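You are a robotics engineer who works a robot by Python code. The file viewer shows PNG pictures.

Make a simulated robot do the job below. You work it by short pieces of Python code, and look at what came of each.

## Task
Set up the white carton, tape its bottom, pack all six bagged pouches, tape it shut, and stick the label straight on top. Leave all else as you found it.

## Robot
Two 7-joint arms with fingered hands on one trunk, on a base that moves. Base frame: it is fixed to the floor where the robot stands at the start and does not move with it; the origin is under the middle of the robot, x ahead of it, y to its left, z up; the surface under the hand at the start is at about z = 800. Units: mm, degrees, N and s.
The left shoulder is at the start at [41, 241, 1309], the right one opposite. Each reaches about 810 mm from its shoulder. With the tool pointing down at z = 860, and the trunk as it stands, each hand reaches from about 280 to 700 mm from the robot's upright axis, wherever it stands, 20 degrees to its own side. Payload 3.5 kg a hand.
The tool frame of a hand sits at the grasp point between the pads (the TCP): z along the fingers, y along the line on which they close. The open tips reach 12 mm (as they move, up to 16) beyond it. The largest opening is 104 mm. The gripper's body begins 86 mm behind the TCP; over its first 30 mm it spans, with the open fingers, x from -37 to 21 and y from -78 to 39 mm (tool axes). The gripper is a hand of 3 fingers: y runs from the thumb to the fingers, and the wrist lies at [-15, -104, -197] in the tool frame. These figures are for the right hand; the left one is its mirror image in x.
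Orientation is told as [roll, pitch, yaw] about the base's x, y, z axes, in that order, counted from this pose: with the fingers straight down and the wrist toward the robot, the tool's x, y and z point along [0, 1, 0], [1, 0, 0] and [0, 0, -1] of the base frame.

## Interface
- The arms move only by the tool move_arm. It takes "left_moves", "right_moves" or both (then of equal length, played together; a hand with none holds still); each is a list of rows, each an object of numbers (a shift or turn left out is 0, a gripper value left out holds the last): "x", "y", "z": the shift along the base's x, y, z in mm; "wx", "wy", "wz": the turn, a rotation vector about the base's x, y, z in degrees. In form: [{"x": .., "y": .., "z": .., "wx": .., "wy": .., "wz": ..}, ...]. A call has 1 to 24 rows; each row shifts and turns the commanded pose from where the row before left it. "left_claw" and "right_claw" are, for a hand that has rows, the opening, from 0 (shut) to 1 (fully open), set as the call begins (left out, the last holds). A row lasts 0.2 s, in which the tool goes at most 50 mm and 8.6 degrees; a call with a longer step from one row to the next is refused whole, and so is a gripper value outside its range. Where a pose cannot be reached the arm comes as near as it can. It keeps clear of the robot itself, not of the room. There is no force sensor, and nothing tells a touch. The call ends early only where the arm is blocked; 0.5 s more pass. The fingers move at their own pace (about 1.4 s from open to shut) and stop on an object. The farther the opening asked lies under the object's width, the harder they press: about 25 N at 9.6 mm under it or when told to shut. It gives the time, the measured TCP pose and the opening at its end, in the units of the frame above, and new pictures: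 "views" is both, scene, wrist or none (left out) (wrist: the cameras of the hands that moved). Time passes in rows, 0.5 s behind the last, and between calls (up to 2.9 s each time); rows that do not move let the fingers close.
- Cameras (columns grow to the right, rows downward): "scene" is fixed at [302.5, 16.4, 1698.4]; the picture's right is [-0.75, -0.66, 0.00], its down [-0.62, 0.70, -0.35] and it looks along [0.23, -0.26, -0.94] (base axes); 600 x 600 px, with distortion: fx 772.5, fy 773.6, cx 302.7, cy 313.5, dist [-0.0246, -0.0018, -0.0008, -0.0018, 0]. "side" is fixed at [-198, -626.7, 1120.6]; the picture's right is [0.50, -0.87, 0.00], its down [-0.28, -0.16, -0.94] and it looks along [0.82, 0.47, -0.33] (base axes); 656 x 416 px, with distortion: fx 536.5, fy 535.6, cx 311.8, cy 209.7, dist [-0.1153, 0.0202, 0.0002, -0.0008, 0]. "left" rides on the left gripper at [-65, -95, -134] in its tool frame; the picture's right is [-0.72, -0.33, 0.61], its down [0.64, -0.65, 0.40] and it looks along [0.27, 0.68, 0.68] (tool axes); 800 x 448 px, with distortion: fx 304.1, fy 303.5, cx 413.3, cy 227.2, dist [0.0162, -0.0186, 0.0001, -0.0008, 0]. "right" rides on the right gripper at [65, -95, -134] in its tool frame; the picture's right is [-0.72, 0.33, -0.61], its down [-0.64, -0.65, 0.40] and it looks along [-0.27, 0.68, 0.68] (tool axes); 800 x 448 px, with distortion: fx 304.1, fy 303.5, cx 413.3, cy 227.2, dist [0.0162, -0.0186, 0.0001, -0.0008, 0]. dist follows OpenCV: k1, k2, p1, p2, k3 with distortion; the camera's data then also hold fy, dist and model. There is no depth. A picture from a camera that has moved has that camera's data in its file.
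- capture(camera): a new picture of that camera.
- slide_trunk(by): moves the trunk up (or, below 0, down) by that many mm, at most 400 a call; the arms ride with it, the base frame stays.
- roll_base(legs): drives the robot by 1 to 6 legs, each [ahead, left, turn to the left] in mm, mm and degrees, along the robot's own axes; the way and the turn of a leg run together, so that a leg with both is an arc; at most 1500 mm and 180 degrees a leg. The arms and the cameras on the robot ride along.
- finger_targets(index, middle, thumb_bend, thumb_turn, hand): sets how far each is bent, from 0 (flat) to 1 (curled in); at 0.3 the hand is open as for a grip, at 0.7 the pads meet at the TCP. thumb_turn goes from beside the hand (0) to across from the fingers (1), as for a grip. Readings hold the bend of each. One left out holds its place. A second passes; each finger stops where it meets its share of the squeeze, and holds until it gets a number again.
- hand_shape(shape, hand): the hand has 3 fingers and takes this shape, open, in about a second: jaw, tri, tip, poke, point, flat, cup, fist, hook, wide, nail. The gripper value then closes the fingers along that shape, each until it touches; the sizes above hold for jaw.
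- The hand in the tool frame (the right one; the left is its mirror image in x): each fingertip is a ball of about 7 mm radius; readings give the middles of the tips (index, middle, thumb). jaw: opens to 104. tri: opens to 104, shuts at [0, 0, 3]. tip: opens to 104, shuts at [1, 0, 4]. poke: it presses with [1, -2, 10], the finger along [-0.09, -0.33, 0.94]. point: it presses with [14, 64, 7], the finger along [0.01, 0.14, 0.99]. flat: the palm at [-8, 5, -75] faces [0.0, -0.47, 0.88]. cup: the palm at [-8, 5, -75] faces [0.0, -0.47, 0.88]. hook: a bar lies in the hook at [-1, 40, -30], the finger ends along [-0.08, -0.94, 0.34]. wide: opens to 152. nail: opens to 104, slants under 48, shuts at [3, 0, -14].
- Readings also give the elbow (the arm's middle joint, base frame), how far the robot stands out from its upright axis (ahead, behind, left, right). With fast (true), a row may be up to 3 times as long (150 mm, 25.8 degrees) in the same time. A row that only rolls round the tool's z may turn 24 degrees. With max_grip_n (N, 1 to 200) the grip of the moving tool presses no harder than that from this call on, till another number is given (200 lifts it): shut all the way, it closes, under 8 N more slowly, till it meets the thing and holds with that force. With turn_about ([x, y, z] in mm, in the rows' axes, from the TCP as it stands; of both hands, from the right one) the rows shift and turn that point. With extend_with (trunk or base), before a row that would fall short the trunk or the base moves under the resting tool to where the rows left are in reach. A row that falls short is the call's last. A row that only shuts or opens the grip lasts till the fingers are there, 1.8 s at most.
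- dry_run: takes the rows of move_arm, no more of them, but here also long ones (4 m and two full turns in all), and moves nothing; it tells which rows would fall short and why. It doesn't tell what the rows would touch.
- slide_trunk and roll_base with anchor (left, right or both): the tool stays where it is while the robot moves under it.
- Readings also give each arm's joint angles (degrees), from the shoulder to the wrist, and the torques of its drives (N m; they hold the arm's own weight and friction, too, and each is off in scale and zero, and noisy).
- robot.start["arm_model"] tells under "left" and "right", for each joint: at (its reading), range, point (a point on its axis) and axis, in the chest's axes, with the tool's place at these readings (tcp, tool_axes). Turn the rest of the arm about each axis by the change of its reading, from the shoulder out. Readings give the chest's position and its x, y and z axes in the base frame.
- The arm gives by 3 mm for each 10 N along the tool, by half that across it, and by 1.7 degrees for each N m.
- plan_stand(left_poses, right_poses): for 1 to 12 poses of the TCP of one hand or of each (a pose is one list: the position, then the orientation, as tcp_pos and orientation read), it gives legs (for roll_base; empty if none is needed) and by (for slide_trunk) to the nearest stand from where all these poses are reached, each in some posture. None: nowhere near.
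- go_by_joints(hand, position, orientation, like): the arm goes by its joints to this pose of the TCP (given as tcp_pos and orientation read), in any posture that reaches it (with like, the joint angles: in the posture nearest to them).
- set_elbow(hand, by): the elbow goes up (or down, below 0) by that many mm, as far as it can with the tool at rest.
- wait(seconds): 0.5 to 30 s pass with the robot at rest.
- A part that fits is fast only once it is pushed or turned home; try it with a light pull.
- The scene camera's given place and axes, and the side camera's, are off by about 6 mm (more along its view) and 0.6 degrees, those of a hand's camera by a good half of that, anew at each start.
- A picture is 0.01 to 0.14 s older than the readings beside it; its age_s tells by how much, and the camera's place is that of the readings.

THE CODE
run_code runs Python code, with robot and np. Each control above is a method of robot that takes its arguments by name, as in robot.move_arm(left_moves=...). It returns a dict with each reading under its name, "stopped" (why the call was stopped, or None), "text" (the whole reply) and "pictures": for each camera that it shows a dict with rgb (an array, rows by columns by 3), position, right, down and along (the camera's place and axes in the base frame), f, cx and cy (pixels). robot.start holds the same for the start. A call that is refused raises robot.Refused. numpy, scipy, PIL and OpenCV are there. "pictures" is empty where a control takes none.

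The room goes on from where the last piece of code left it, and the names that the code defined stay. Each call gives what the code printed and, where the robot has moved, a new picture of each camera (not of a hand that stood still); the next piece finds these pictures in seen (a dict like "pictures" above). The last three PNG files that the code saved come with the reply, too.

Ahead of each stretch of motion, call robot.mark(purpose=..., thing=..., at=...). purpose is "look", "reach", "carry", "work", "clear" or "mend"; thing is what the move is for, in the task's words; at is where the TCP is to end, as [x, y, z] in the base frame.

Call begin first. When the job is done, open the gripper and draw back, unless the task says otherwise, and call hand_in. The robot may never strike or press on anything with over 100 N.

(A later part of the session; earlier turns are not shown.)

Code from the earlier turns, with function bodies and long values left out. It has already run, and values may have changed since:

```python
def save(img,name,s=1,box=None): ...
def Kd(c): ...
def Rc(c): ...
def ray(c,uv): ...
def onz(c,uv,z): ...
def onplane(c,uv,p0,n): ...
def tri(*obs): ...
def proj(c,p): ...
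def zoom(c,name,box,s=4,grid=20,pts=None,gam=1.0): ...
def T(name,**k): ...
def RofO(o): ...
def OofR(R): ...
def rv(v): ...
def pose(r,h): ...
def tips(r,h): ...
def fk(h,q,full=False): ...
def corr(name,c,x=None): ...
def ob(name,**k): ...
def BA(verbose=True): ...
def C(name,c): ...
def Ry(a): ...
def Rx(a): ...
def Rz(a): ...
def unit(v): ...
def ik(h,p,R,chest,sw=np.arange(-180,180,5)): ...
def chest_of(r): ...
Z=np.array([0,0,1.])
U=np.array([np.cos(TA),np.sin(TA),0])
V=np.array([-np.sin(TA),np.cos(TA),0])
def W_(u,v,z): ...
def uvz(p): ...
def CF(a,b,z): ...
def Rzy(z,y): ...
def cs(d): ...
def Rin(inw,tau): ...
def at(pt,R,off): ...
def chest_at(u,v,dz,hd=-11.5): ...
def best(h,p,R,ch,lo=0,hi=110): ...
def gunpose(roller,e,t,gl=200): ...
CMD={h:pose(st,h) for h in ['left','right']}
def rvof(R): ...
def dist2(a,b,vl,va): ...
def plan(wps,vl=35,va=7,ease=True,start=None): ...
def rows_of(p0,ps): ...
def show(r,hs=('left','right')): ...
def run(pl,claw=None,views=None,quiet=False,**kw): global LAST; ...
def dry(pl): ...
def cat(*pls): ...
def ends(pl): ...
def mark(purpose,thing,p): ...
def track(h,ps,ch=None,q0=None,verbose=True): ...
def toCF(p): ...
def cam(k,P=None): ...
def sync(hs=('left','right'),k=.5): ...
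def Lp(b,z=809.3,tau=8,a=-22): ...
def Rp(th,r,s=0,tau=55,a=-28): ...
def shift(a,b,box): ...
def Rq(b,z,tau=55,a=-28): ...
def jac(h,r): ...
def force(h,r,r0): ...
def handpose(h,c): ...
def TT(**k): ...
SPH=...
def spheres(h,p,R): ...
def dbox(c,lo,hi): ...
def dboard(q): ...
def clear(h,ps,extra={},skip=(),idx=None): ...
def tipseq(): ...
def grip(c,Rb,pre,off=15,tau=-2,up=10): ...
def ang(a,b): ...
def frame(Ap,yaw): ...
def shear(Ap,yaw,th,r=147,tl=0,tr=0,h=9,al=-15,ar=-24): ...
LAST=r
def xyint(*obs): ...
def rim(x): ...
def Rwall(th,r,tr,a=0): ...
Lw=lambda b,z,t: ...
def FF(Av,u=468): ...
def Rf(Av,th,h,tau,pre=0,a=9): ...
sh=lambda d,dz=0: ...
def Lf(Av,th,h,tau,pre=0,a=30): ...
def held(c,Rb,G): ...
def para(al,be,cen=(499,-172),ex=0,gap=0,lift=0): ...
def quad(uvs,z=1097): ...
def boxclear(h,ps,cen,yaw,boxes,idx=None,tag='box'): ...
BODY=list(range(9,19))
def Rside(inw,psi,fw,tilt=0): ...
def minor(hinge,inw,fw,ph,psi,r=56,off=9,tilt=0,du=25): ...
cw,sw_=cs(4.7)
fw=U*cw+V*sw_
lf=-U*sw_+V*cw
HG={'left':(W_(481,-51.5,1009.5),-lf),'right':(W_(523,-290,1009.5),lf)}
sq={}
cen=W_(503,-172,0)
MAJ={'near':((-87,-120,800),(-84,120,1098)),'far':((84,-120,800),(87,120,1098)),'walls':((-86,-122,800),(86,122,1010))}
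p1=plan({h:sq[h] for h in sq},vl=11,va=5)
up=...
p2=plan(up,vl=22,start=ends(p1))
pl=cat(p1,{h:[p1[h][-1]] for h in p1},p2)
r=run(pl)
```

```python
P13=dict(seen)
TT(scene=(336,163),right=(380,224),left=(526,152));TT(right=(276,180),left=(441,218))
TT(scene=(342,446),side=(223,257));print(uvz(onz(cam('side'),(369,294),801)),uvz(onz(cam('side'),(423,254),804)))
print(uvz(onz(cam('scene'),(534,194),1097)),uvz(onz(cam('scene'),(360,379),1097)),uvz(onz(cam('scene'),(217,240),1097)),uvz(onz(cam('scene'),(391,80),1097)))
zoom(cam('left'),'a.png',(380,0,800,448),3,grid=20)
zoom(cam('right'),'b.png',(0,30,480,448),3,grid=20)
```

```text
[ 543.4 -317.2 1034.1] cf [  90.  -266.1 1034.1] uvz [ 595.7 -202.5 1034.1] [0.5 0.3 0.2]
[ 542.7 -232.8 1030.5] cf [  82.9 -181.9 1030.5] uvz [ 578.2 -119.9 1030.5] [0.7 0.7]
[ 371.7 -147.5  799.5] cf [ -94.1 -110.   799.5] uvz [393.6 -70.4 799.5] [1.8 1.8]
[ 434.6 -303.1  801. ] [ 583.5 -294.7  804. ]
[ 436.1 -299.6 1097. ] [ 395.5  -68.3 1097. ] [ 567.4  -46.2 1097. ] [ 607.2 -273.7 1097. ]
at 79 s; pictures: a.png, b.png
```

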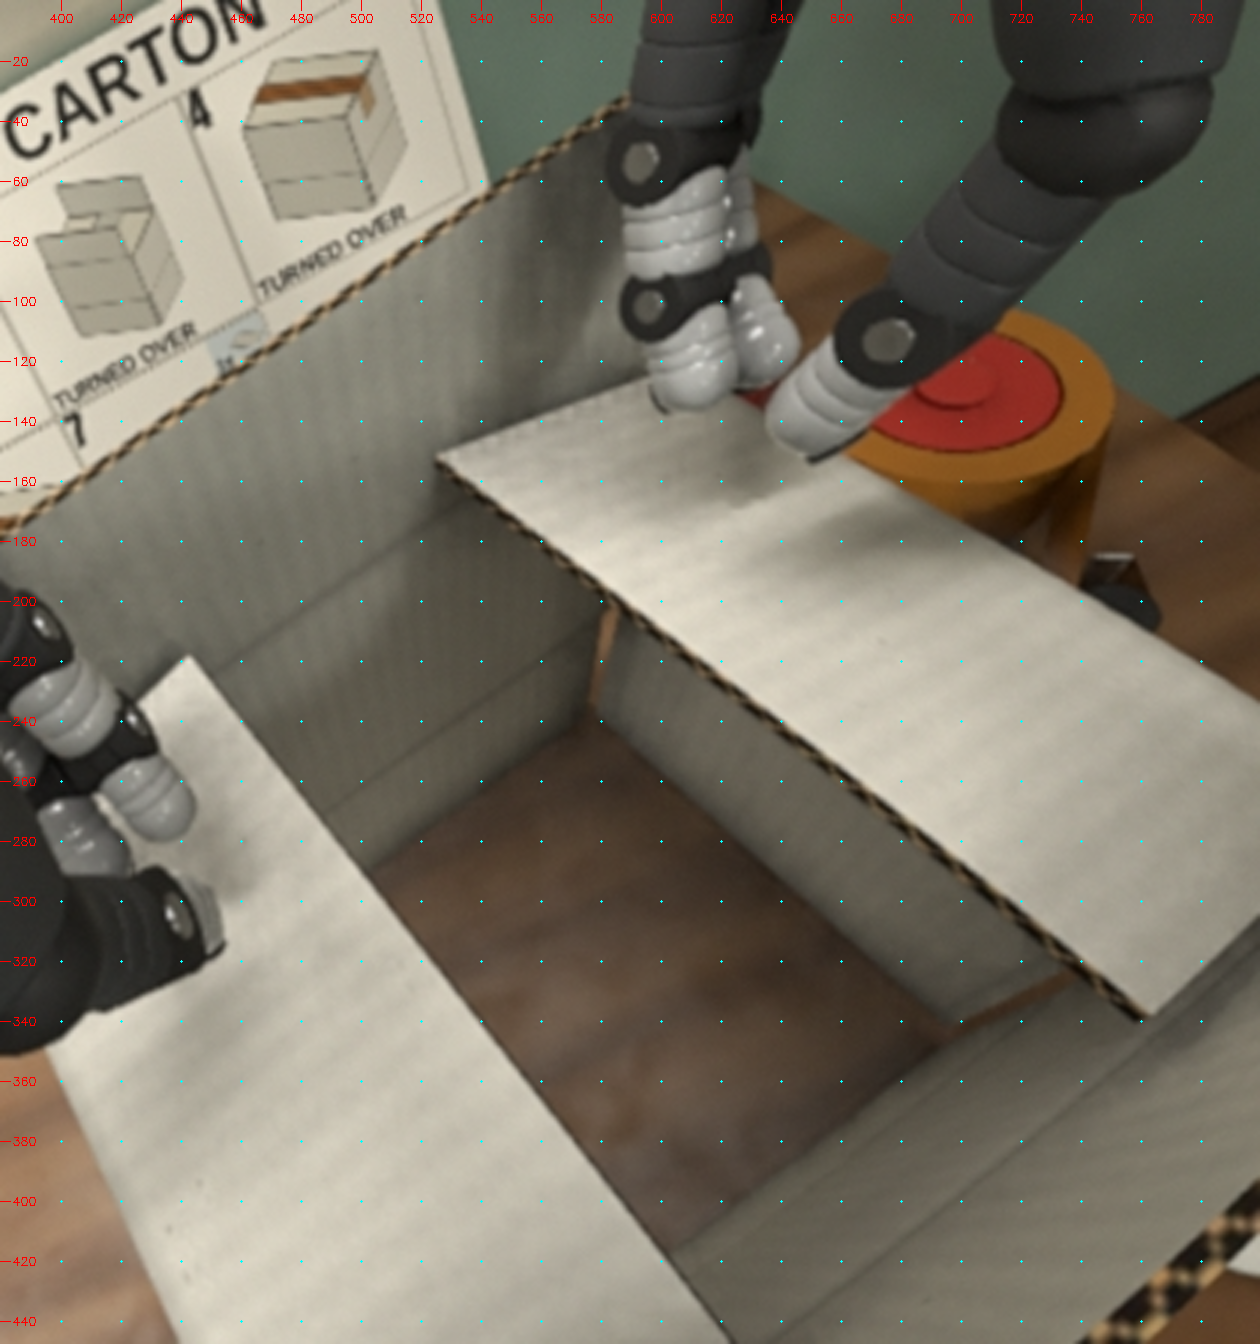

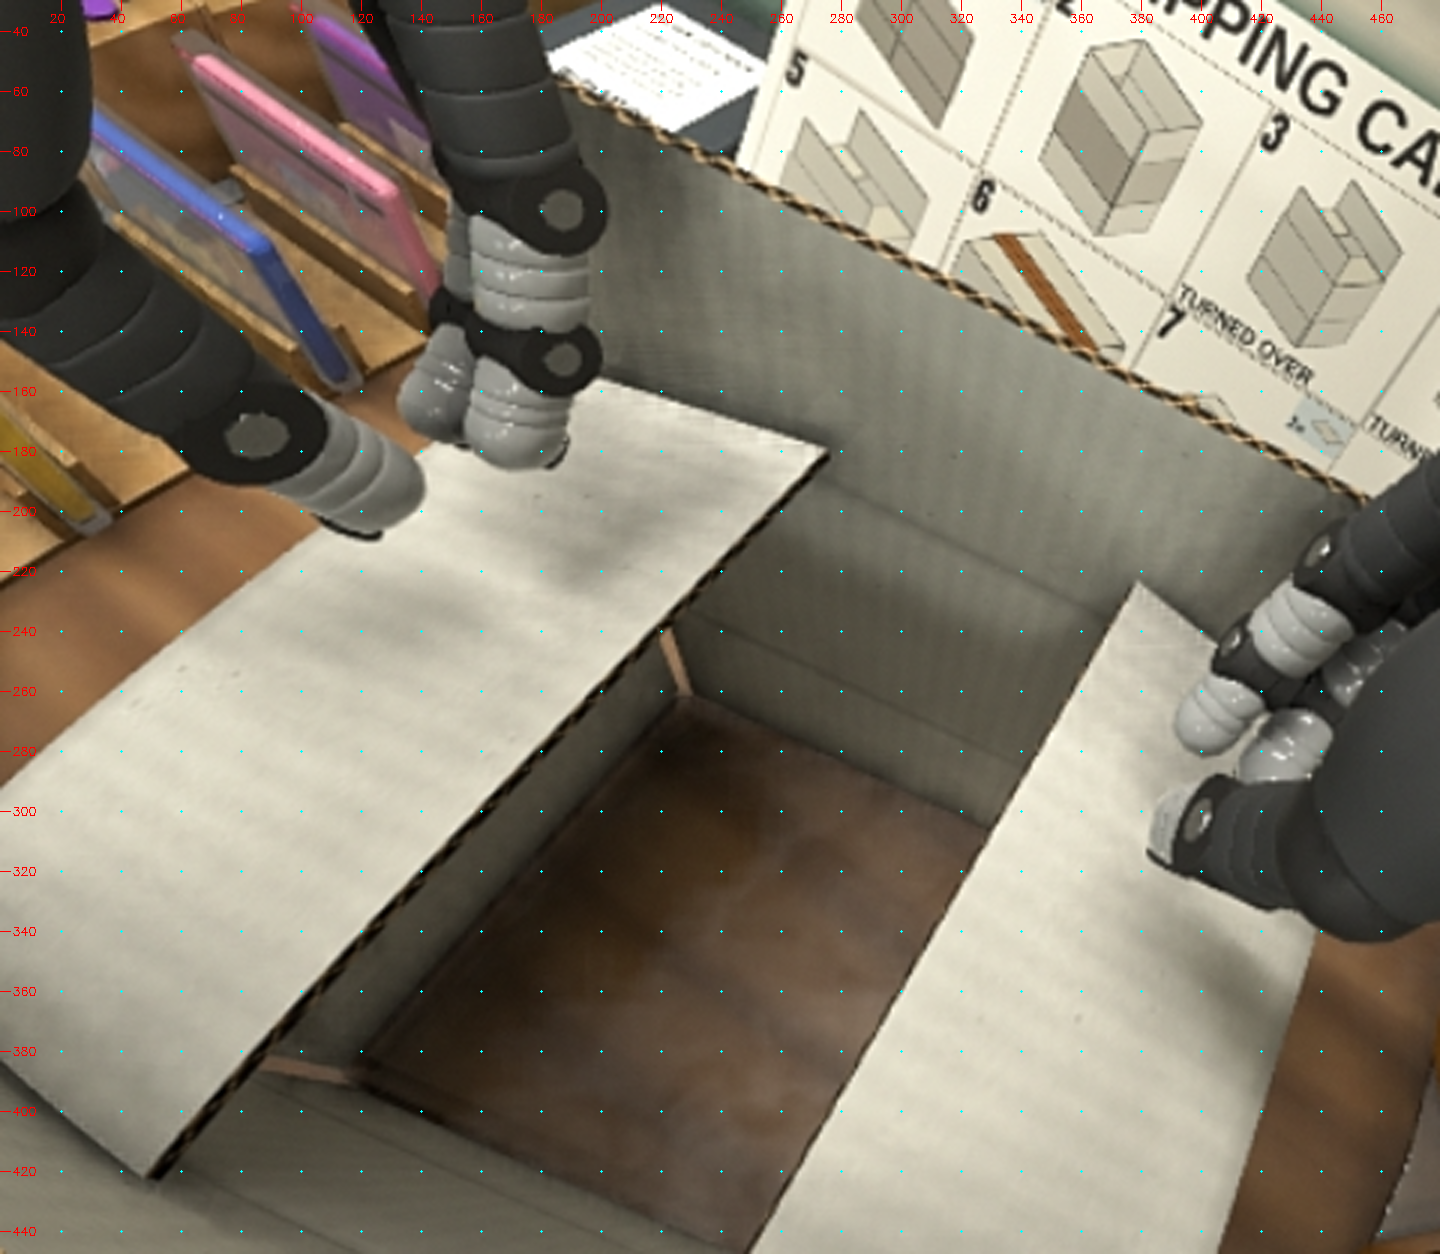

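```python
cw,sw_=cs(8);fw=U*cw+V*sw_;lf=-U*sw_+V*cw
HG={'left':(W_(484,-54.5,1009.5),-lf),'right':(W_(520,-289.5,1009.5),lf)}
def minor2(h,ph,psi,r=55,off=9,tilt=7,du=27):
    hinge,inw=HG[h];c,s=cs(ph);d=inw*s+Z*c;m=-inw*c+Z*s
    return at(hinge+fw*du+d*r+m*off,Rside(inw,psi,fw,tilt),(10.5 if h=='left' else -10.5,10,4))
p1=plan({h:[minor2(h,ph,psi) for ph,psi in [(78,75),(105,78),(135,81),(158,83)]] for h in HG},vl=16,va=5)
p2=plan({h:[minor2(h,125,82,r=52),minor2(h,95,80,r=48),minor2(h,40,76,r=62,off=12)] for h in HG},vl=24,start=ends(p1))
pl=cat(p1,{h:[p1[h][-1]] for h in p1},p2)
for h in pl: boxclear(h,pl[h],cen,-2.5,MAJ,BODY)
print(min(np.linalg.norm(spheres('left',*a)[0][17]-spheres('right',*b)[0][17]) for a,b in zip(pl['left'],pl['right'])))
dry(pl)
```

```text
left box {'near': (6, 9, 17), 'far': (15, 10, 9), 'walls': (-19, 9, 12)}
right box {'near': (7, 8, 17), 'far': (15, 12, 9), 'walls': (-19, 9, 12)}
35.2562998442454
every row is in reach
left fingertips at the last pose, as now bent (base frame): [[488.0, -198.0, 1068.0], [490.0, -182.0, 1064.0], [468.0, -190.0, 1070.0]]
right fingertips at the last pose, as now bent (base frame): [[482.0, -342.0, 1069.0], [482.0, -359.0, 1065.0], [460.0, -347.0, 1071.0]]
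at 79 s; pictures: scene, side
```

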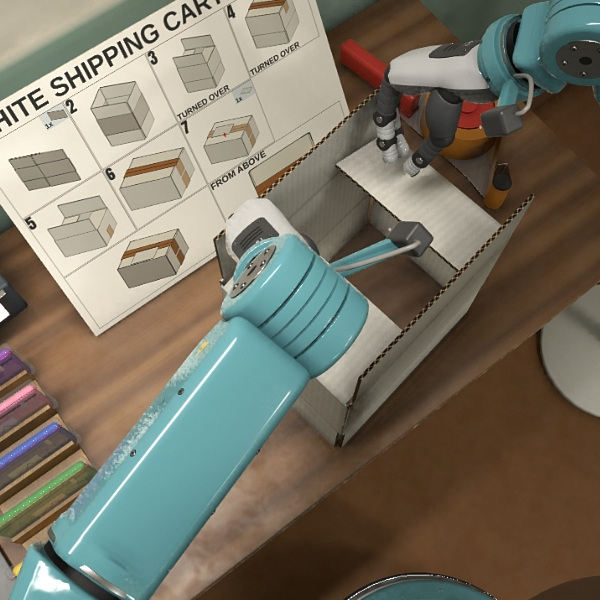

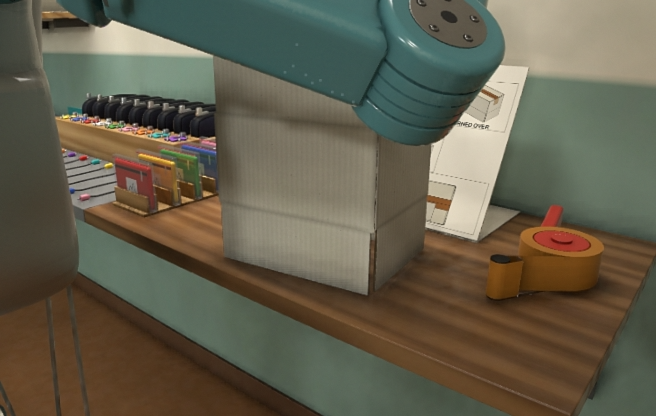

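```python
p1=plan({h:[minor2(h,ph,psi,r=rr) for ph,psi,rr in [(78,68,48),(105,68,50),(135,73,54),(158,80,55)]] for h in HG},vl=16,va=5)
p2=plan({h:[minor2(h,125,72,r=50),minor2(h,95,68,r=46),minor2(h,35,68,r=62,off=12)] for h in HG},vl=24,start=ends(p1))
pl=cat(p1,{h:[p1[h][-1]] for h in p1},p2)
for h in pl: boxclear(h,pl[h],cen,-2.5,MAJ,BODY)
d=[round(np.linalg.norm(spheres('left',*a)[0][17]-spheres('right',*b)[0][17])) for a,b in zip(pl['left'],pl['right'])];print(d)
if min(d)>68:
    mark('work','white carton: set the short bottom flaps level',p1['left'][-1][0])
    r=run(pl)
```

```text
left box {'near': (8, 9, 17), 'far': (15, 12, 9), 'walls': (-19, 9, 12)}
right box {'near': (9, 9, 17), 'far': (15, 4, 9), 'walls': (-19, 9, 12)}
[111, 115, 119, 114, 108, 98, 91, 83, 83, 83, 82, 97, 116, 124, 145, 158]
left uvz [ 505.1  -85.8 1075.1] xyz [ 477.9 -184.8 1075.1] err [-1.  -0.4 -0.8] [-0.2 -0.1 -0.1] gap 8.1 q [102, -4, -85, 82, 65, -72, 93]
right uvz [ 533.4 -253.4 1077.2] xyz [ 472.2 -354.7 1077.2] err [0.8 0.3 1.3] [0.1 0.  0.4] gap 6.8 q [40, 60, -2, 109, 77, -93, 33]
at 83 s; pictures: scene, right, left, side
```

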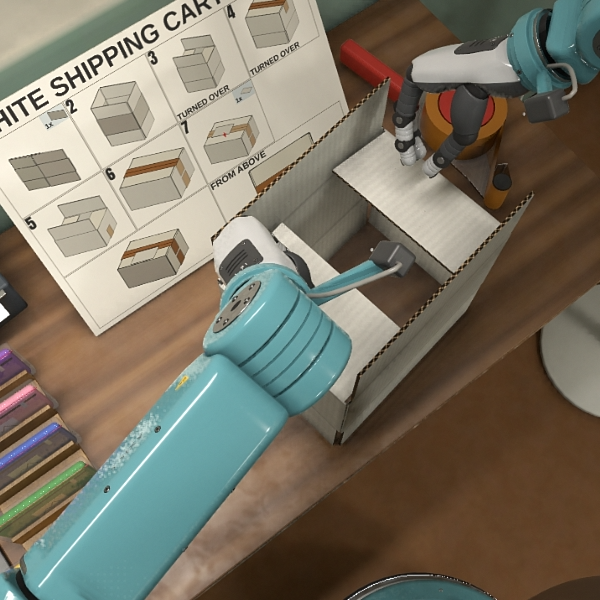

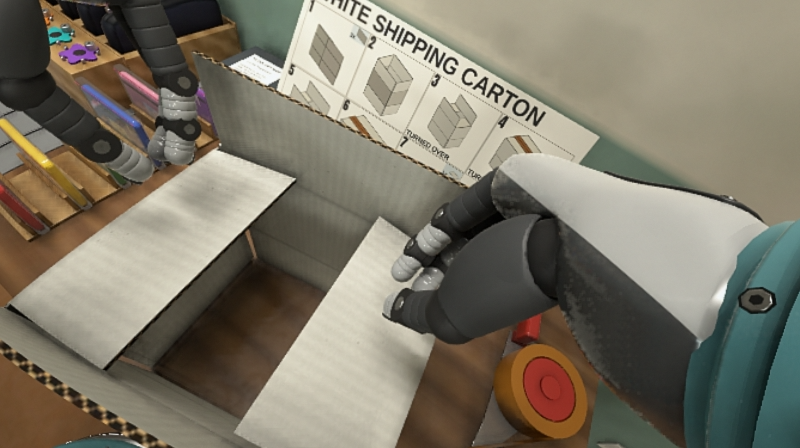

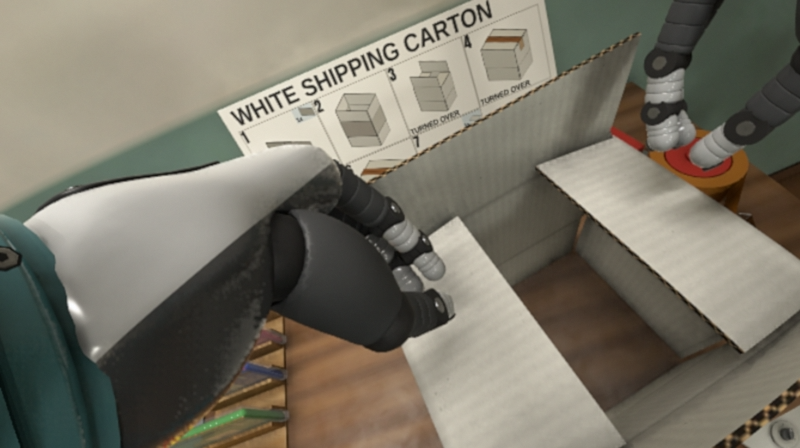

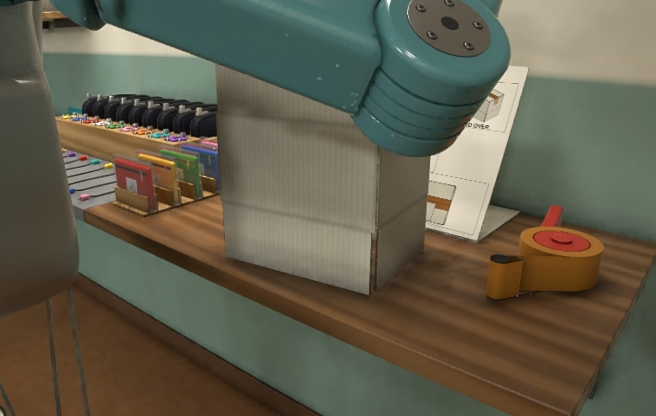

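```python
P14=dict(seen)
TT(scene=(333,170),right=(380,216),left=(536,166));TT(scene=(281,222),right=(297,179),left=(457,215));TT(scene=(453,274),left=(743,351),right=(234,432));TT(scene=(402,327),right=(105,370))
print('hinge far L',end='');TT(right=(219,151),left=(400,255)) if False else print(uvz(onz(cam('right'),(219,151),1011)),uvz(onz(cam('right'),(9,306),1011)),uvz(onz(cam('left'),(613,138),1011)),uvz(onz(cam('scene'),(384,131),1011)),uvz(onz(cam('scene'),(502,224),1011)))
TT(scene=(388,77),left=(639,34));TT(scene=(211,240),right=(195,53));print(uvz(onz(cam('scene'),(533,191),1097)),uvz(onz(cam('scene'),(359,375),1097)))
```

```text
[ 543.2 -313.  1027.1] cf [  89.6 -261.9 1027.1] uvz [ 594.7 -198.5 1027.1] [1.  0.4 0.9]
[ 543.7 -235.9 1024.3] cf [  84.1 -185.  1024.3] uvz [ 579.8 -122.8 1024.3] [0.8 0.5 1.2]
[ 380.3 -304.1 1028.5] cf [ -73.5 -265.5 1028.5] uvz [ 433.3 -222.2 1028.5] [2.8 0.9 2.3]
[ 381.3 -229.2 1027.9] cf [ -78.2 -190.8 1027.9] uvz [ 419.4 -148.6 1027.9] [4. 4.]
hinge far L[ 564.5  -47.4 1011. ] [ 402.   -69.5 1011. ] [ 606.  -276.2 1011. ] [ 606.2 -276.3 1011. ] [ 450.8 -303.2 1011. ]
[ 544.2 -389.8 1097.6] cf [  96.4 -338.4 1097.6] uvz [ 611.  -273.5 1097.6] [0.4 0.4]
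[ 552.5 -156.1 1093.5] cf [  86.8 -104.8 1093.5] uvz [ 572.5  -42.8 1093.5] [0.4 0.4]
[ 438.9 -300.9 1097. ] [ 398.7  -69.8 1097. ]
at 83 s; pictures: none, as the robot has not moved
```

```python
SPHC=[((6,7,4),8),((-11,7,4),8),((0,-8,3),10),((8,21,-10),9),((-11,21,-10),9),((9,36,-32),11),((-11,36,-32),11),((9,33,-62),11),((-11,33,-62),11),
     ((-3,22,-88),20),((-5,-5,-105),26),((-10,-35,-122),32),((0,-24,-20),12),((2,-36,-52),13),((4,-42,-88),17),((-15,-62,-142),44),((-15,-104,-197),58),((65,-95,-134),25),((35,-85,-145),14)]
GAP={'left':0.06,'right':0.06}
def spheres(h,p,R,g=None):
    g=GAP[h] if g is None else g
    c=g*np.array([s[0] for s in SPH],float)+(1-g)*np.array([s[0] for s in SPHC],float)
    if h=='left': c[:,0]*=-1
    return p+c@R.T,np.array([s[1] for s in SPH],float)
def handhand(pl):
    o=[]
    for a,b in zip(pl['left'],pl['right']):
        c1,r1_=spheres('left',*a);c2,r2_=spheres('right',*b)
        o.append(round((np.linalg.norm(c1[:,None]-c2[None],axis=-1)-r1_[:,None]-r2_[None]).min()))
    print('hand-hand',o)
class Box:
    def __init__(s,u,v,yaw,top): s.c=W_(u,v,0);s.R=Rz(np.radians(yaw));s.x=s.R[:,0];s.y=s.R[:,1];s.top=top;s.yaw=yaw
    def P(s,x,y,dz): return s.c+s.x*x+s.y*y+Z*(s.top+dz)
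    def loc(s,p): return (np.array(p)-s.c)@s.R-Z*s.top
BX=Box(504,-172.5,-2.2,1014.5)
def flapdist(h,pose_,sg,ph):
    c,rad=spheres(h,*pose_);q=BX.loc(c);cc,ss=cs(ph);d=np.array([-sg*ss,0,cc]);m=np.array([sg*cc,0,ss]);o=np.array([sg*85,0,-1.5])
    l=np.stack([(q-o)@d,q[:,1],(q-o)@m],-1);e=dbox(l,(0,-118,-1.5),(85,118,1.5))-rad;return round(e.min()),int(e.argmin())
def major(h,ph,r=66,off=10,y=None,pit=None):
    sg=-1 if h=='left' else 1;c,s=cs(ph);pt=BX.P(sg*85,(34 if h=='left' else -34) if y is None else y,-1.5)+(-sg*BX.x*s+Z*c)*r+(sg*BX.x*c+Z*s)*off
    if h=='left':
        R=rv(-BX.y*(pit if pit is not None else 42-22*ph/90))@Rside(-BX.y,62,BX.x);return at(pt,R,(2.5,9,4))
    R=rv(BX.y*(pit if pit is not None else 22-17*ph/90))@Rzy(-Z*cs(22)[0]+BX.y*cs(22)[1],BX.y);return at(pt,R,(4,8,4))
for ph in [0,20,45,70,90]: print(ph,[flapdist(h,major(h,ph),sg,ph) for h,sg in (('left',-1),('right',1))],[flapdist(h,major(h,ph),-sg,ph) for h,sg in (('left',-1),('right',1))])
def mid(a,b,f,d=0): return (a[0]*(1-f)+b[0]*f+d,rv(f*rvof(b[1]@a[1].T))@a[1])
ap={}
for h,sg in (('left',-1),('right',1)):
    e=major(h,0,off=24);c_=CMD[h]
    w1=mid(c_,e,.2);w1=(np.r_[w1[0][:2],1122],w1[1]);w2=mid(c_,e,.85,BX.x*sg*10);w2=(np.r_[w2[0][:2],1122],w2[1])
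    ap[h]=[w1,w2,e]
p1=plan(ap,vl=30,va=7)
p2=plan({h:[major(h,ph) for ph in [0,22,45,68,89]] for h in ap},vl=13,va=5,start=ends(p1))
pl=cat(p1,p2);print(len(p1['left']),len(p2['left']));handhand(pl)
for h in pl: boxclear(h,p1[h],BX.c,BX.yaw,MAJ);clear(h,pl[h]);track(h,pl[h])
dry(pl)
```

```text
0 [(-5, 4), (-1, 0)] [(165, 4), (164, 17)]
20 [(-3, 1), (-2, 2)] [(111, 4), (117, 0)]
45 [(-4, 1), (-5, 2)] [(53, 4), (60, 0)]
70 [(-3, 1), (-7, 2)] [(18, 4), (22, 0)]
90 [(-6, 2), (-8, 2)] [(9, 1), (12, 0)]
13 10
hand-hand [113, 124, 124, 123, 128, 137, 151, 166, 181, 193, 202, 208, 209, 197, 173, 147, 122, 99, 79, 63, 52, 46, 44]
left box {'near': (7, 7, 2), 'far': (24, 0, 6), 'walls': (59, 12, 2)}
left clear {}
left [(95, 18, 2), (95, 18, 4), (95, 17, 4), (95, 17, 5), (95, 15, 5), (95, 14, 5), (95, 12, 5), (95, 10, 5), (95, 7, 5), (95, 5, 5), (100, 3, 4), (105, 0, 7), (95, 0, 12), (95, 1, 1), (95, 3, 2), (95, 4, 3), (95, 5, 3), (95, 7, 3), (95, 8, 3), (95, 9, 3), (95, 9, 2), (95, 10, 2), (95, 10, 1)] [ 90. -13. -97.  97.  20. -82. 121.]
right box {'near': (69, 0, 12), 'far': (9, 5, 1), 'walls': (56, 12, 2)}
right clear {}
right [(45, 23, 3), (45, 23, 8), (45, 24, 7), (45, 25, 8), (45, 24, 9), (45, 23, 9), (45, 20, 9), (45, 17, 10), (45, 12, 13), (45, 4, 26), None, None, None, None, None, None, (50, 4, 23), (55, 9, 11), (55, 12, 7), (55, 14, 6), (55, 16, 4), (55, 18, 4), (55, 19, 2)] [ 59.  54. -33.  72. 121. -95. -70.]
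left hand would fall short: row 11, 12, 13 (row 11: the arm would meet the robot's body; short by 6.0 mm and 3.0 degrees; another posture of the arm reaches the last pose; with extend_with the robot looks for a place from which the rows are in reach)
right hand would fall short: row 11, 12, 13 (row 11: joint 6 at its end (1 is at the shoulder); short by 7.0 mm and 7.0 degrees; another posture of the arm reaches the last pose; with extend_with the robot looks for a place from which the rows are in reach)
left fingertips at the last pose, as now bent (base frame): [[441.0, -242.0, 1027.0], [446.0, -227.0, 1020.0], [423.0, -236.0, 1018.0]]
right fingertips at the last pose, as now bent (base frame): [[476.0, -302.0, 1025.0], [493.0, -302.0, 1024.0], [481.0, -322.0, 1017.0]]
at 83 s; pictures: scene, side
```

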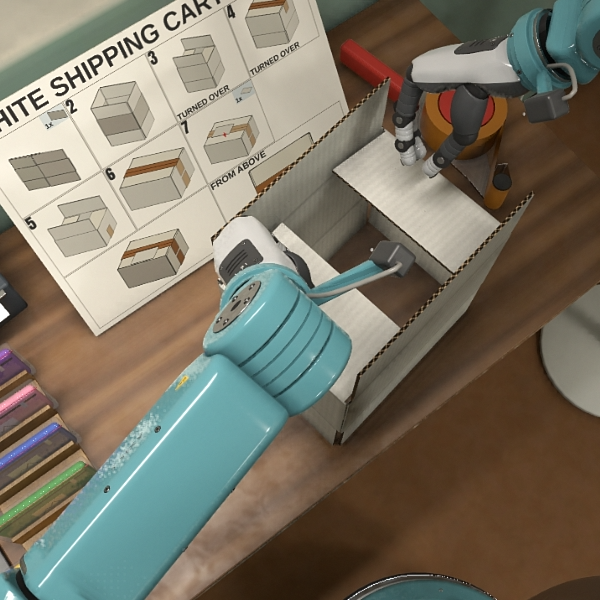

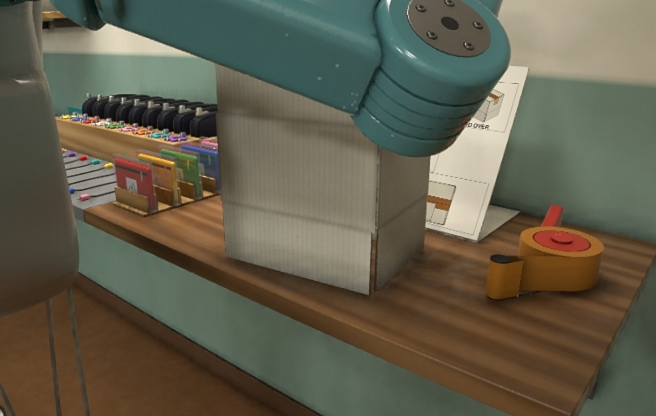

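```python
def chest_m(u,v,dz,hd):
    # chest model: dz relative to the start height
    pit=3.4+(-dz*0.0365 if dz<0 else -dz*0.01);x=20.5+(-dz*0.245 if dz<0 else -dz*0.06)
    R=Rz(np.radians(hd));return W_(u,v,0)+R@np.array([x,0,1310.3+dz]),R@Ry(np.radians(pit))
def major(h,ph,r=66,off=None,y=None,pit=None):
    sg=-1 if h=='left' else 1;c,s=cs(ph);off=off or (14 if h=='left' else 11+5*ph/90)
    pt=BX.P(sg*85,(30 if h=='left' else -30) if y is None else y,-1.5)+(-sg*BX.x*s+Z*c)*r+(sg*BX.x*c+Z*s)*off
    if h=='left':
        R=rv(-BX.y*(pit if pit is not None else 36-22*ph/90))@Rside(-BX.y,55,BX.x);return at(pt,R,(2.5,9,4))
    R=rv(BX.y*(pit if pit is not None else 8-8*ph/90))@Rzy(-Z*cs(30)[0]+BX.y*cs(30)[1],BX.y);return at(pt,R,(4,8,4))
for ph in [0,20,45,70,90]: print(ph,[flapdist(h,major(h,ph),sg,ph) for h,sg in (('left',-1),('right',1))])
ap={}
for h,sg in (('left',-1),('right',1)):
    e=major(h,0,off=26);c_=CMD[h]
    w1=mid(c_,e,.2);w1=(np.r_[w1[0][:2],1122],w1[1]);w2=mid(c_,e,.85,BX.x*sg*10);w2=(np.r_[w2[0][:2],1122],w2[1])
    ap[h]=[w1,w2,e]
p1=plan(ap,vl=30,va=7)
p2=plan({h:[major(h,ph) for ph in [0,22,45,68,89]] for h in ap},vl=13,va=5,start=ends(p1))
pl=cat(p1,p2);handhand(pl)
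for stand in [(0,0,0,0),(0,0,60,0),(40,-150,0,-8),(40,-150,60,-8),(0,-150,30,-8)]:
    print(stand)
    for h in pl: track(h,pl[h][::2],chest_m(*stand))
```

```text
0 [(-4, 4), (0, 3)]
20 [(0, 4), (0, 2)]
45 [(0, 1), (-2, 2)]
70 [(0, 1), (-4, 2)]
90 [(0, 2), (-4, 2)]
hand-hand [112, 122, 124, 122, 124, 131, 142, 156, 170, 183, 195, 202, 205, 206, 196, 176, 154, 130, 108, 88, 71, 58, 49, 43, 41]
(0, 0, 0, 0)
left [(95, 17, 10), (95, 19, 10), (95, 18, 11), (95, 16, 10), (95, 13, 9), (95, 10, 9), (95, 6, 12), (95, 6, 3), (95, 8, 5), (95, 10, 6), (95, 12, 6), (95, 12, 6), (95, 12, 4)] [  80.  -10. -107.   87.   12.  -63.  133.]
right [(50, 35, 13), (45, 33, 15), (40, 31, 18), (35, 27, 18), (30, 20, 19), None, None, None, None, (30, 6, 41), (35, 9, 15), (40, 13, 7), (40, 14, 3)] [  45.   39.  -16.   54.  107. -100.  -89.]
(0, 0, 60, 0)
left [(90, 17, 19), (90, 18, 11), (90, 18, 11), (90, 16, 11), (90, 14, 10), (90, 11, 9), (90, 7, 11), (90, 7, 3), (90, 8, 5), (90, 10, 6), (90, 11, 6), (90, 12, 6), (90, 11, 4)] [  70.  -11. -110.   79.    4.  -58.  134.]
right [(50, 41, 20), (45, 38, 16), (40, 35, 19), (35, 30, 19), (30, 23, 21), None, None, None, None, None, (30, 9, 42), (35, 12, 10), (35, 13, 3)] [  46.   33.  -13.   39.   98. -102. -102.]
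(40, -150, 0, -8)
left [(90, 27, 39), (90, 18, 8), (90, 10, 12), (90, 4, 12), (90, 0, 12), None, (90, 3, 29), (90, 6, 4), (90, 7, 6), (90, 9, 8), (90, 12, 7), (90, 16, 6), (90, 19, 4)] [  75.   28. -105.  124.    0.  -72.  131.]
right [(40, 26, 29), (40, 31, 13), (35, 34, 19), (30, 34, 20), (25, 30, 20), (25, 26, 21), None, None, (25, 19, 25), (30, 22, 17), (30, 24, 10), (30, 25, 5), (30, 27, 2)] [ 45.  19. -23.  69.  95. -88. -75.]
(40, -150, 60, -8)
left [(90, 31, 38), (90, 21, 9), (90, 14, 13), (90, 9, 13), (90, 6, 12), (90, 5, 11), (90, 12, 13), (90, 13, 3), (95, 16, 6), (95, 17, 8), (95, 21, 8), (95, 25, 7), (95, 28, 4)] [  73.   25. -114.  115.   -8.  -67.  140.]
right [(40, 34, 30), (40, 38, 14), (40, 43, 19), (35, 42, 22), (30, 36, 22), (25, 29, 23), None, None, None, (25, 22, 20), (25, 23, 12), (25, 25, 5), (25, 26, 2)] [ 42.  14. -20.  58.  90. -89. -86.]
(0, -150, 30, -8)
left [(90, 38, 36), (90, 28, 10), (90, 20, 13), (90, 14, 13), (90, 9, 12), (90, 7, 12), (90, 12, 15), (90, 15, 4), (90, 17, 6), (90, 19, 7), (90, 23, 7), (90, 28, 6), (90, 31, 4)] [  72.   27. -104.  112.   -1.  -62.  130.]
right [(40, 33, 31), (40, 37, 14), (35, 39, 20), (30, 38, 22), (25, 33, 24), None, None, None, None, None, (25, 21, 41), (25, 23, 11), (25, 24, 3)] [ 53.  12. -21.  44.  91. -91. -89.]
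at 83 s; pictures: none, as the robot has not moved
```

```python
def major(h,ph,r=66,off=None,y=None,pit=None):
    sg=-1 if h=='left' else 1;c,s=cs(ph)
    off=off or (np.interp(ph,[0,20,45,90],[20,16,13,13]) if h=='left' else np.interp(ph,[0,20,45,90],[20,15,12,12]))
    pt=BX.P(sg*85,(62 if h=='left' else 0) if y is None else y,-1.5)+(-sg*BX.x*s+Z*c)*r+(sg*BX.x*c+Z*s)*off
    if h=='left':
        R=rv(-BX.y*(pit if pit is not None else 22-17*ph/90))@Rside(-BX.y,45,BX.x);return at(pt,R,(2.5,9,4))
    R=rv(BX.y*(8-8*ph/90))@Rside(BX.y,55,BX.x);return at(pt,R,(0,-10,3))
for ph in [0,20,45,70,90]: print(ph,[flapdist(h,major(h,ph),sg,ph) for h,sg in (('left',-1),('right',1))],[flapdist(h,major(h,ph),-sg,ph) for h,sg in (('left',-1),('right',1))])
ap={}
for h,sg in (('left',-1),('right',1)):
    e=major(h,0,off=31);c_=CMD[h]
    w1=mid(c_,e,.15);w1=(np.r_[w1[0][:2],1123],w1[1]);w2=mid(c_,e,.9,BX.x*sg*8);w2=(np.r_[w2[0][:2],1123],w2[1])
    ap[h]=[w1,w2,e]
p1=plan(ap,vl=30,va=7)
p2=plan({h:[major(h,ph) for ph in [0,22,45,68,89]] for h in ap},vl=13,va=5,start=ends(p1))
pl=cat(p1,p2);handhand(pl)
for h in pl: boxclear(h,p1[h],BX.c,BX.yaw,MAJ);track(h,pl[h])
dry(pl)
```

```text
0 [(-2, 4), (-6, 12)] [(159, 6), (131, 16)]
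20 [(-3, 4), (-3, 12)] [(101, 6), (94, 15)]
45 [(-2, 1), (0, 2)] [(42, 6), (46, 12)]
70 [(-3, 1), (0, 2)] [(13, 4), (17, 12)]
90 [(-2, 1), (-5, 1)] [(9, 4), (11, 2)]
hand-hand [109, 112, 125, 128, 149, 168, 181, 184, 185, 177, 160, 144, 127, 107, 89, 76, 66, 57, 51, 49]
left box {'near': (3, 8, 6), 'far': (23, 0, 6), 'walls': (61, 8, 1)}
left [(95, 18, 1), (95, 19, 3), (95, 21, 7), (95, 22, 10), (95, 21, 9), (95, 19, 9), (95, 17, 8), (95, 17, 7), (95, 17, 4), (95, 17, 1), (95, 19, 2), (95, 20, 3), (95, 21, 3), (95, 22, 3), (95, 23, 3), (95, 24, 3), (95, 24, 2), (95, 25, 2), (95, 25, 2), (95, 25, 1)] [ 92.   2. -96. 107.  25. -63. 133.]
right box {'near': (68, 0, 12), 'far': (4, 8, 12), 'walls': (65, 8, 2)}
right [(45, 21, 4), (45, 20, 9), (45, 21, 3), (45, 23, 5), (45, 25, 5), (45, 27, 5), (45, 29, 2), (45, 31, 4), (45, 33, 3), (45, 32, 1), (45, 32, 4), (45, 32, 4), (45, 32, 3), (45, 33, 3), (45, 33, 4), (45, 33, 4), (45, 30, 4), (45, 28, 4), (45, 27, 4), (45, 26, 1)] [ 26.  51.  -1. 117.  70. -75.  42.]
left hand would fall short: row 8, 9 (row 8: the arm would meet the robot's body; short by 22.0 mm and 2.0 degrees; another posture of the arm reaches the last pose; with extend_with the robot looks for a place from which the rows are in reach)
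left fingertips at the last pose, as now bent (base frame): [[444.0, -213.0, 1032.0], [446.0, -201.0, 1021.0], [423.0, -207.0, 1027.0]]
right fingertips at the last pose, as now bent (base frame): [[500.0, -265.0, 1029.0], [499.0, -279.0, 1019.0], [477.0, -269.0, 1026.0]]
at 83 s; pictures: scene, side
```

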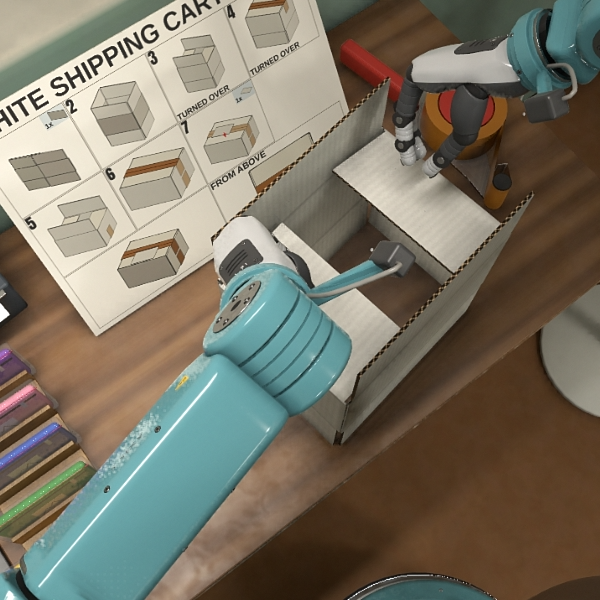

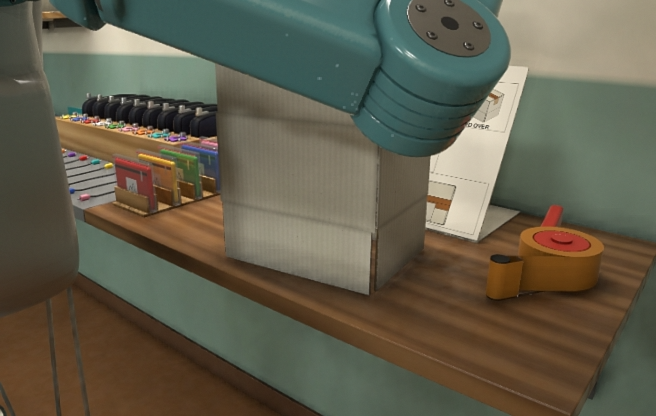

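```python
def resync(r,hs=('left','right')):
    global LAST;LAST=r
    for h in hs: CMD[h]=pose(r,h)
mark('reach','white carton: long bottom flaps',CMD['left'][0]+Z*50)
r=robot.slide_trunk(by=50);resync(r);show(r);print(r['chest position'],r['chest axes'])
def major(h,ph,r=66,off=None,y=None,pit=None):
    sg=-1 if h=='left' else 1;c,s=cs(ph)
    off=off or (np.interp(ph,[0,20,45,90],[23,20,15,14]) if h=='left' else np.interp(ph,[0,20,45,90],[23,17,12,14]))
    pt=BX.P(sg*85,(62 if h=='left' else 0) if y is None else y,-1.5)+(-sg*BX.x*s+Z*c)*r+(sg*BX.x*c+Z*s)*off
    if h=='left':
        R=rv(-BX.y*(pit if pit is not None else 10-5*ph/90))@Rside(-BX.y,45,BX.x);return at(pt,R,(2.5,9,4))
    R=rv(BX.y*(8-8*ph/90))@Rside(BX.y,55,BX.x);return at(pt,R,(0,-10,3))
for ph in [0,20,45,70,90]: print(ph,[flapdist(h,major(h,ph),sg,ph) for h,sg in (('left',-1),('right',1))])
ap={}
for h,sg in (('left',-1),('right',1)):
    e=major(h,0,off=35);c_=CMD[h]
    w2=mid(c_,e,.9,BX.x*sg*9);w2=(np.r_[w2[0][:2],1121],w2[1])
    ap[h]=[w2,e]
p1=plan(ap,vl=28,va=7)
p2=plan({h:[major(h,ph) for ph in [0,22,45,68,89]] for h in ap},vl=13,va=5,start=ends(p1))
pl=cat(p1,p2);handhand(pl)
for h in pl: boxclear(h,p1[h],BX.c,BX.yaw,MAJ)
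dry(pl)
```

```text
left uvz [ 508.1  -84.8 1125.1] xyz [ 481.  -184.4 1125.1] err [0. 0. 0.] [0. 0. 0.] gap 8.1 q [80, -11, -60, 79, 42, -89, 76]
right uvz [ 534.1 -253.1 1125.4] xyz [ 472.9 -354.5 1125.4] err [0. 0. 0.] [0. 0. 0.] gap 6.8 q [42, 62, -8, 106, 78, -89, 33]
[32.5, 0.4, 1259.3] [[0.996, 0.0001, -0.0891], [-0.0001, 1.0, 0.0], [0.0891, 0.0, 0.996]]
0 [(-5, 6), (-3, 12)]
20 [(-1, 4), (-1, 12)]
45 [(-1, 4), (0, 2)]
70 [(-1, 1), (1, 2)]
90 [(-1, 1), (-3, 1)]
hand-hand [109, 129, 144, 161, 176, 185, 187, 187, 178, 161, 146, 127, 108, 90, 76, 66, 58, 52, 49]
left box {'near': (-1, 7, 6), 'far': (56, 0, 6), 'walls': (63, 7, 1)}
right box {'near': (94, 0, 12), 'far': (8, 7, 12), 'walls': (67, 7, 2)}
left hand would fall short: row 8 (row 8: the arm would meet the robot's body; short by 15.0 mm and 1.0 degrees; another posture of the arm reaches the last pose; with extend_with the robot looks for a place from which the rows are in reach)
left fingertips at the last pose, as now bent (base frame): [[441.0, -213.0, 1034.0], [444.0, -201.0, 1022.0], [421.0, -207.0, 1029.0]]
right fingertips at the last pose, as now bent (base frame): [[498.0, -265.0, 1031.0], [497.0, -279.0, 1022.0], [476.0, -270.0, 1029.0]]
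at 84 s; pictures: scene, right, left, side
```

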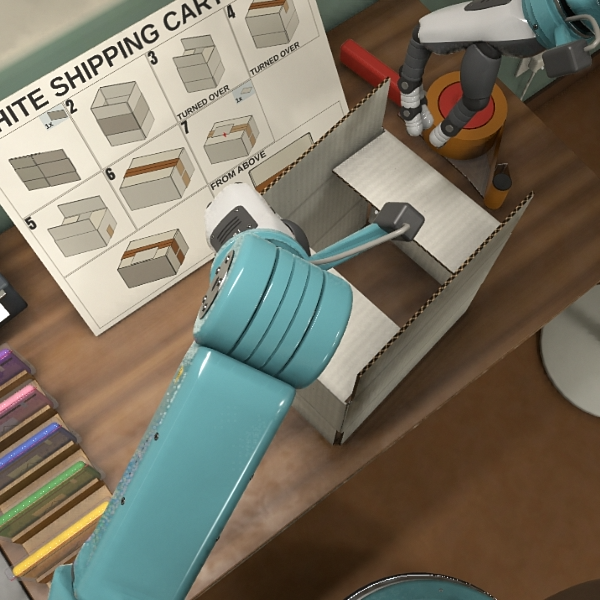

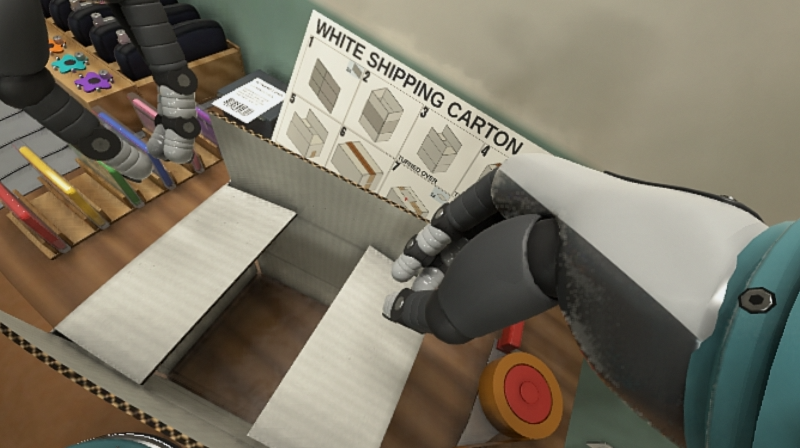

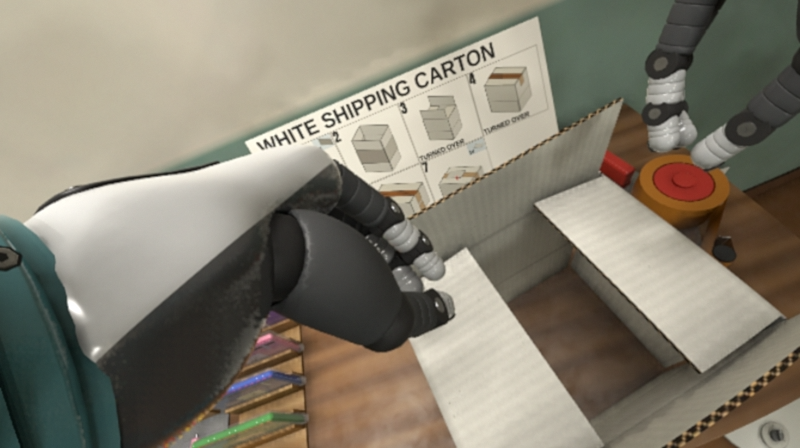

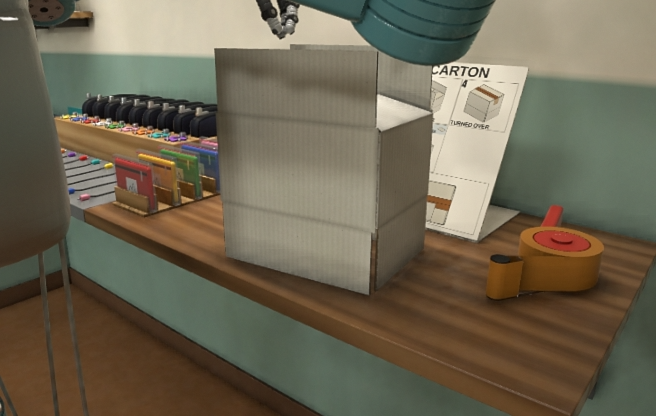

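```python
def mk(psi,pit0,yl,yawl):
    def mj(h,ph,extra=0):
        if h=='right': return major(h,ph,off=35 if extra else None)
        c,s=cs(ph);R=rv(Z*yawl*(1-ph/90))@rv(-BX.y*pit0*(1-ph/180))@Rside(-BX.y,psi,BX.x)
        for off in np.arange(6,60,1.):
            p=at(BX.P(-85,yl,-1.5)+(BX.x*s+Z*c)*66+(-BX.x*c+Z*s)*off,R,(2.5,9,4))
            if flapdist(h,p,-1,ph)[0]>=(11 if extra else -1): return p
    ap={}
    for h,sg in (('left',-1),('right',1)):
        e=mj(h,0,1);w2=mid(CMD[h],e,.9,BX.x*sg*14);w2=(np.r_[w2[0][:2],1121],w2[1]);ap[h]=[w2,e]
    p1=plan(ap,vl=28,va=7);p2=plan({h:[mj(h,ph) for ph in [0,22,45,68,89]] for h in ap},vl=13,va=5,start=ends(p1))
    return p1,p2
for a in [(35,10,70,0),(35,0,70,0),(28,0,80,-10)]:
    p1,p2=mk(*a);pl=cat(p1,p2);print(a);boxclear('left',p1['left'],BX.c,BX.yaw,MAJ);print(dry(pl)['text'][:0])
```

```text
(35, 10, 70, 0)
left box {'near': (9, 3, 1), 'far': (56, 0, 6), 'walls': (69, 8, 1)}
left hand would fall short: row 7, 8, 9 (row 7: the arm would meet the robot's body; short by 3.0 mm and 3.0 degrees; another posture of the arm reaches the last pose; with extend_with the robot looks for a place from which the rows are in reach)
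left fingertips at the last pose, as now bent (base frame): [[441.0, -204.0, 1036.0], [444.0, -194.0, 1022.0], [421.0, -198.0, 1030.0]]
right fingertips at the last pose, as now bent (base frame): [[498.0, -265.0, 1031.0], [498.0, -279.0, 1022.0], [476.0, -270.0, 1029.0]]

(35, 0, 70, 0)
left box {'near': (9, 3, 1), 'far': (56, 0, 6), 'walls': (70, 8, 4)}
left hand would fall short: row 9 (row 9: the arm would meet the robot's body; short by 15.0 mm and 1.0 degrees; another posture of the arm reaches the last pose; with extend_with the robot looks for a place from which the rows are in reach)
left fingertips at the last pose, as now bent (base frame): [[442.0, -204.0, 1036.0], [444.0, -194.0, 1022.0], [422.0, -198.0, 1032.0]]
right fingertips at the last pose, as now bent (base frame): [[498.0, -265.0, 1031.0], [498.0, -279.0, 1021.0], [476.0, -270.0, 1029.0]]

(28, 0, 80, -10)
left box {'near': (10, 3, 1), 'far': (55, 0, 6), 'walls': (70, 8, 4)}
every row is in reach
left fingertips at the last pose, as now bent (base frame): [[443.0, -193.0, 1038.0], [444.0, -185.0, 1023.0], [422.0, -188.0, 1033.0]]
right fingertips at the last pose, as now bent (base frame): [[498.0, -265.0, 1031.0], [498.0, -279.0, 1022.0], [476.0, -270.0, 1029.0]]
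at 84 s; pictures: scene, side
```

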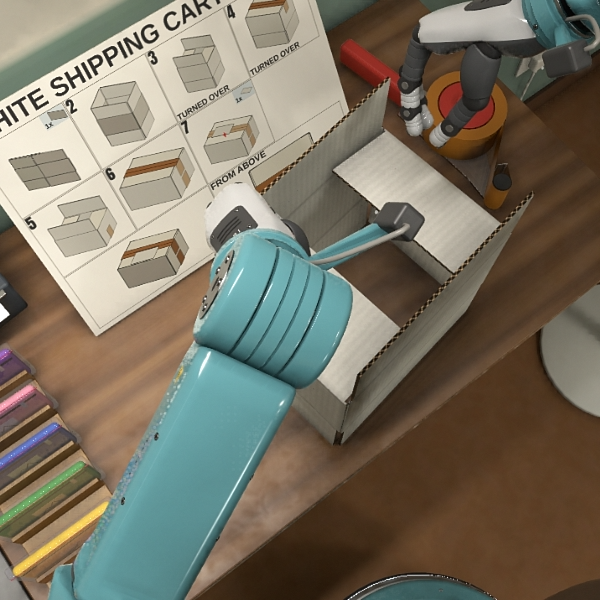

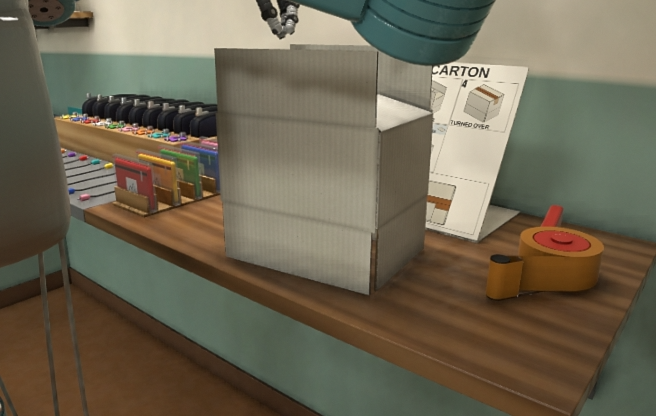

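```python
_major=major
def major(h,ph,r=66,off=None,y=None,pit=None): return _major(h,ph,r,off,30 if (h=='right' and y is None) else y,pit)
p1,p2=mk(28,0,80,-10);pl=cat(p1,p2);handhand(pl);boxclear('right',p1['right'],BX.c,BX.yaw,MAJ)
d=dry(pl)
if 'every row' in d['text']:
    mark('work','white carton: fold the long bottom flaps',pl['right'][-1][0])
    r=run(pl);print(BX.loc(tips(r,'left')),BX.loc(tips(r,'right')))
```

```text
hand-hand [112, 132, 147, 167, 184, 197, 202, 200, 198, 189, 172, 155, 137, 120, 104, 91, 78, 66, 58, 50, 44, 41]
right box {'near': (94, 0, 12), 'far': (8, 8, 12), 'walls': (67, 8, 2)}
every row is in reach
left fingertips at the last pose, as now bent (base frame): [[443.0, -192.0, 1038.0], [444.0, -185.0, 1023.0], [422.0, -188.0, 1033.0]]
right fingertips at the last pose, as now bent (base frame): [[499.0, -235.0, 1031.0], [499.0, -249.0, 1022.0], [477.0, -240.0, 1029.0]]
clock: 88.3
left_tcp_pos: [384.1, -171.9, 1091.7]
left_orientation: [-62.5, -1.4, -3.1]
left_finger_gap: 6.1
left_shape: jaw
left_bend: [0.69, 0.7, 0.68, 1.0]
left_fingertips: [[-6.3, 9.5, 4.2], [11.0, 7.8, 2.1], [-1.6, -9.9, 3.1]]
left_joint angles: [52.1, 11.4, -70.7, 120.3, 10.6, -61.3, 113.6]
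left_joint torques: [11.28, -1.67, 8.18, -1.62, -2.55, 1.95, -0.04]
left_elbow: [279.5, 273.1, 1060.4]
right_tcp_pos: [539.3, -267.4, 1090.7]
right_orientation: [34.6, 2.9, -4.0]
right_finger_gap: 7.3
right_shape: jaw
right_bend: [0.68, 0.67, 0.66, 1.0]
right_fingertips: [[6.7, 10.5, 3.7], [-10.9, 10.9, 3.7], [-1.8, -6.1, 1.5]]
right_joint angles: [42.6, 47.2, -14.6, 102.6, 67.7, -77.4, 41.4]
right_joint torques: [5.1, -1.53, -2.9, 8.23, 5.32, -2.08, 0.2]
right_elbow: [200.3, -457.1, 1110.1]
left joints allow a turn about the tool's z of: [350.0, -110.0]
right joints allow a turn about the tool's z of: [140.0, -110.0]
trunk travel left (down, up): [-355.0, 399.0]
robot x, y, heading: [1.8, -0.5, -0.2]
stands out: [589.0, 240.0, 343.0, 531.0]
chest position: [32.1, 0.8, 1259.8]
chest axes: [[0.9961, -0.0001, -0.0885], [0.0, 1.0, -0.0004], [0.0885, 0.0004, 0.9961]]
stopped in row 18 (left hand): the arm was blocked; the commanded pose is now the measured one
left uvz [ 410.7  -91.9 1091.7] xyz [ 384.1 -171.9 1091.7] err [-50.3  14.2  57.5] [-0.6 -1.4 -0.8] gap 6.1 q [52, 11, -71, 120, 11, -61, 114]
right uvz [ 581.8 -154.5 1090.7] xyz [ 539.3 -267.4 1090.7] err [ 49.5 -25.   60.2] [-0.2  2.8 -1.8] gap 7.3 q [43, 47, -15, 103, 68, -77, 41]
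STOPPED stopped in row 18 (left hand): the arm was blocked; the commanded pose is now the measured one
Traceback (most recent call last):
  File "code70", line 8, in <module>
    r=run(pl);print(BX.loc(tips(r,'left')),BX.loc(tips(r,'right')))
  File "code10", line 48, in run
    print(r['text']);show(r,hs);raise RuntimeError('stopped: %s'%r['stopped'])
                                ^^^^^^^^^^^^^^^^^^^^^^^^^^^^^^^^^^^^^^^^^^^^^^
RuntimeError: stopped: stopped in row 18 (left hand): the arm was blocked; the commanded pose is now the measured one
at 88 s; pictures: scene, right, left, side
```

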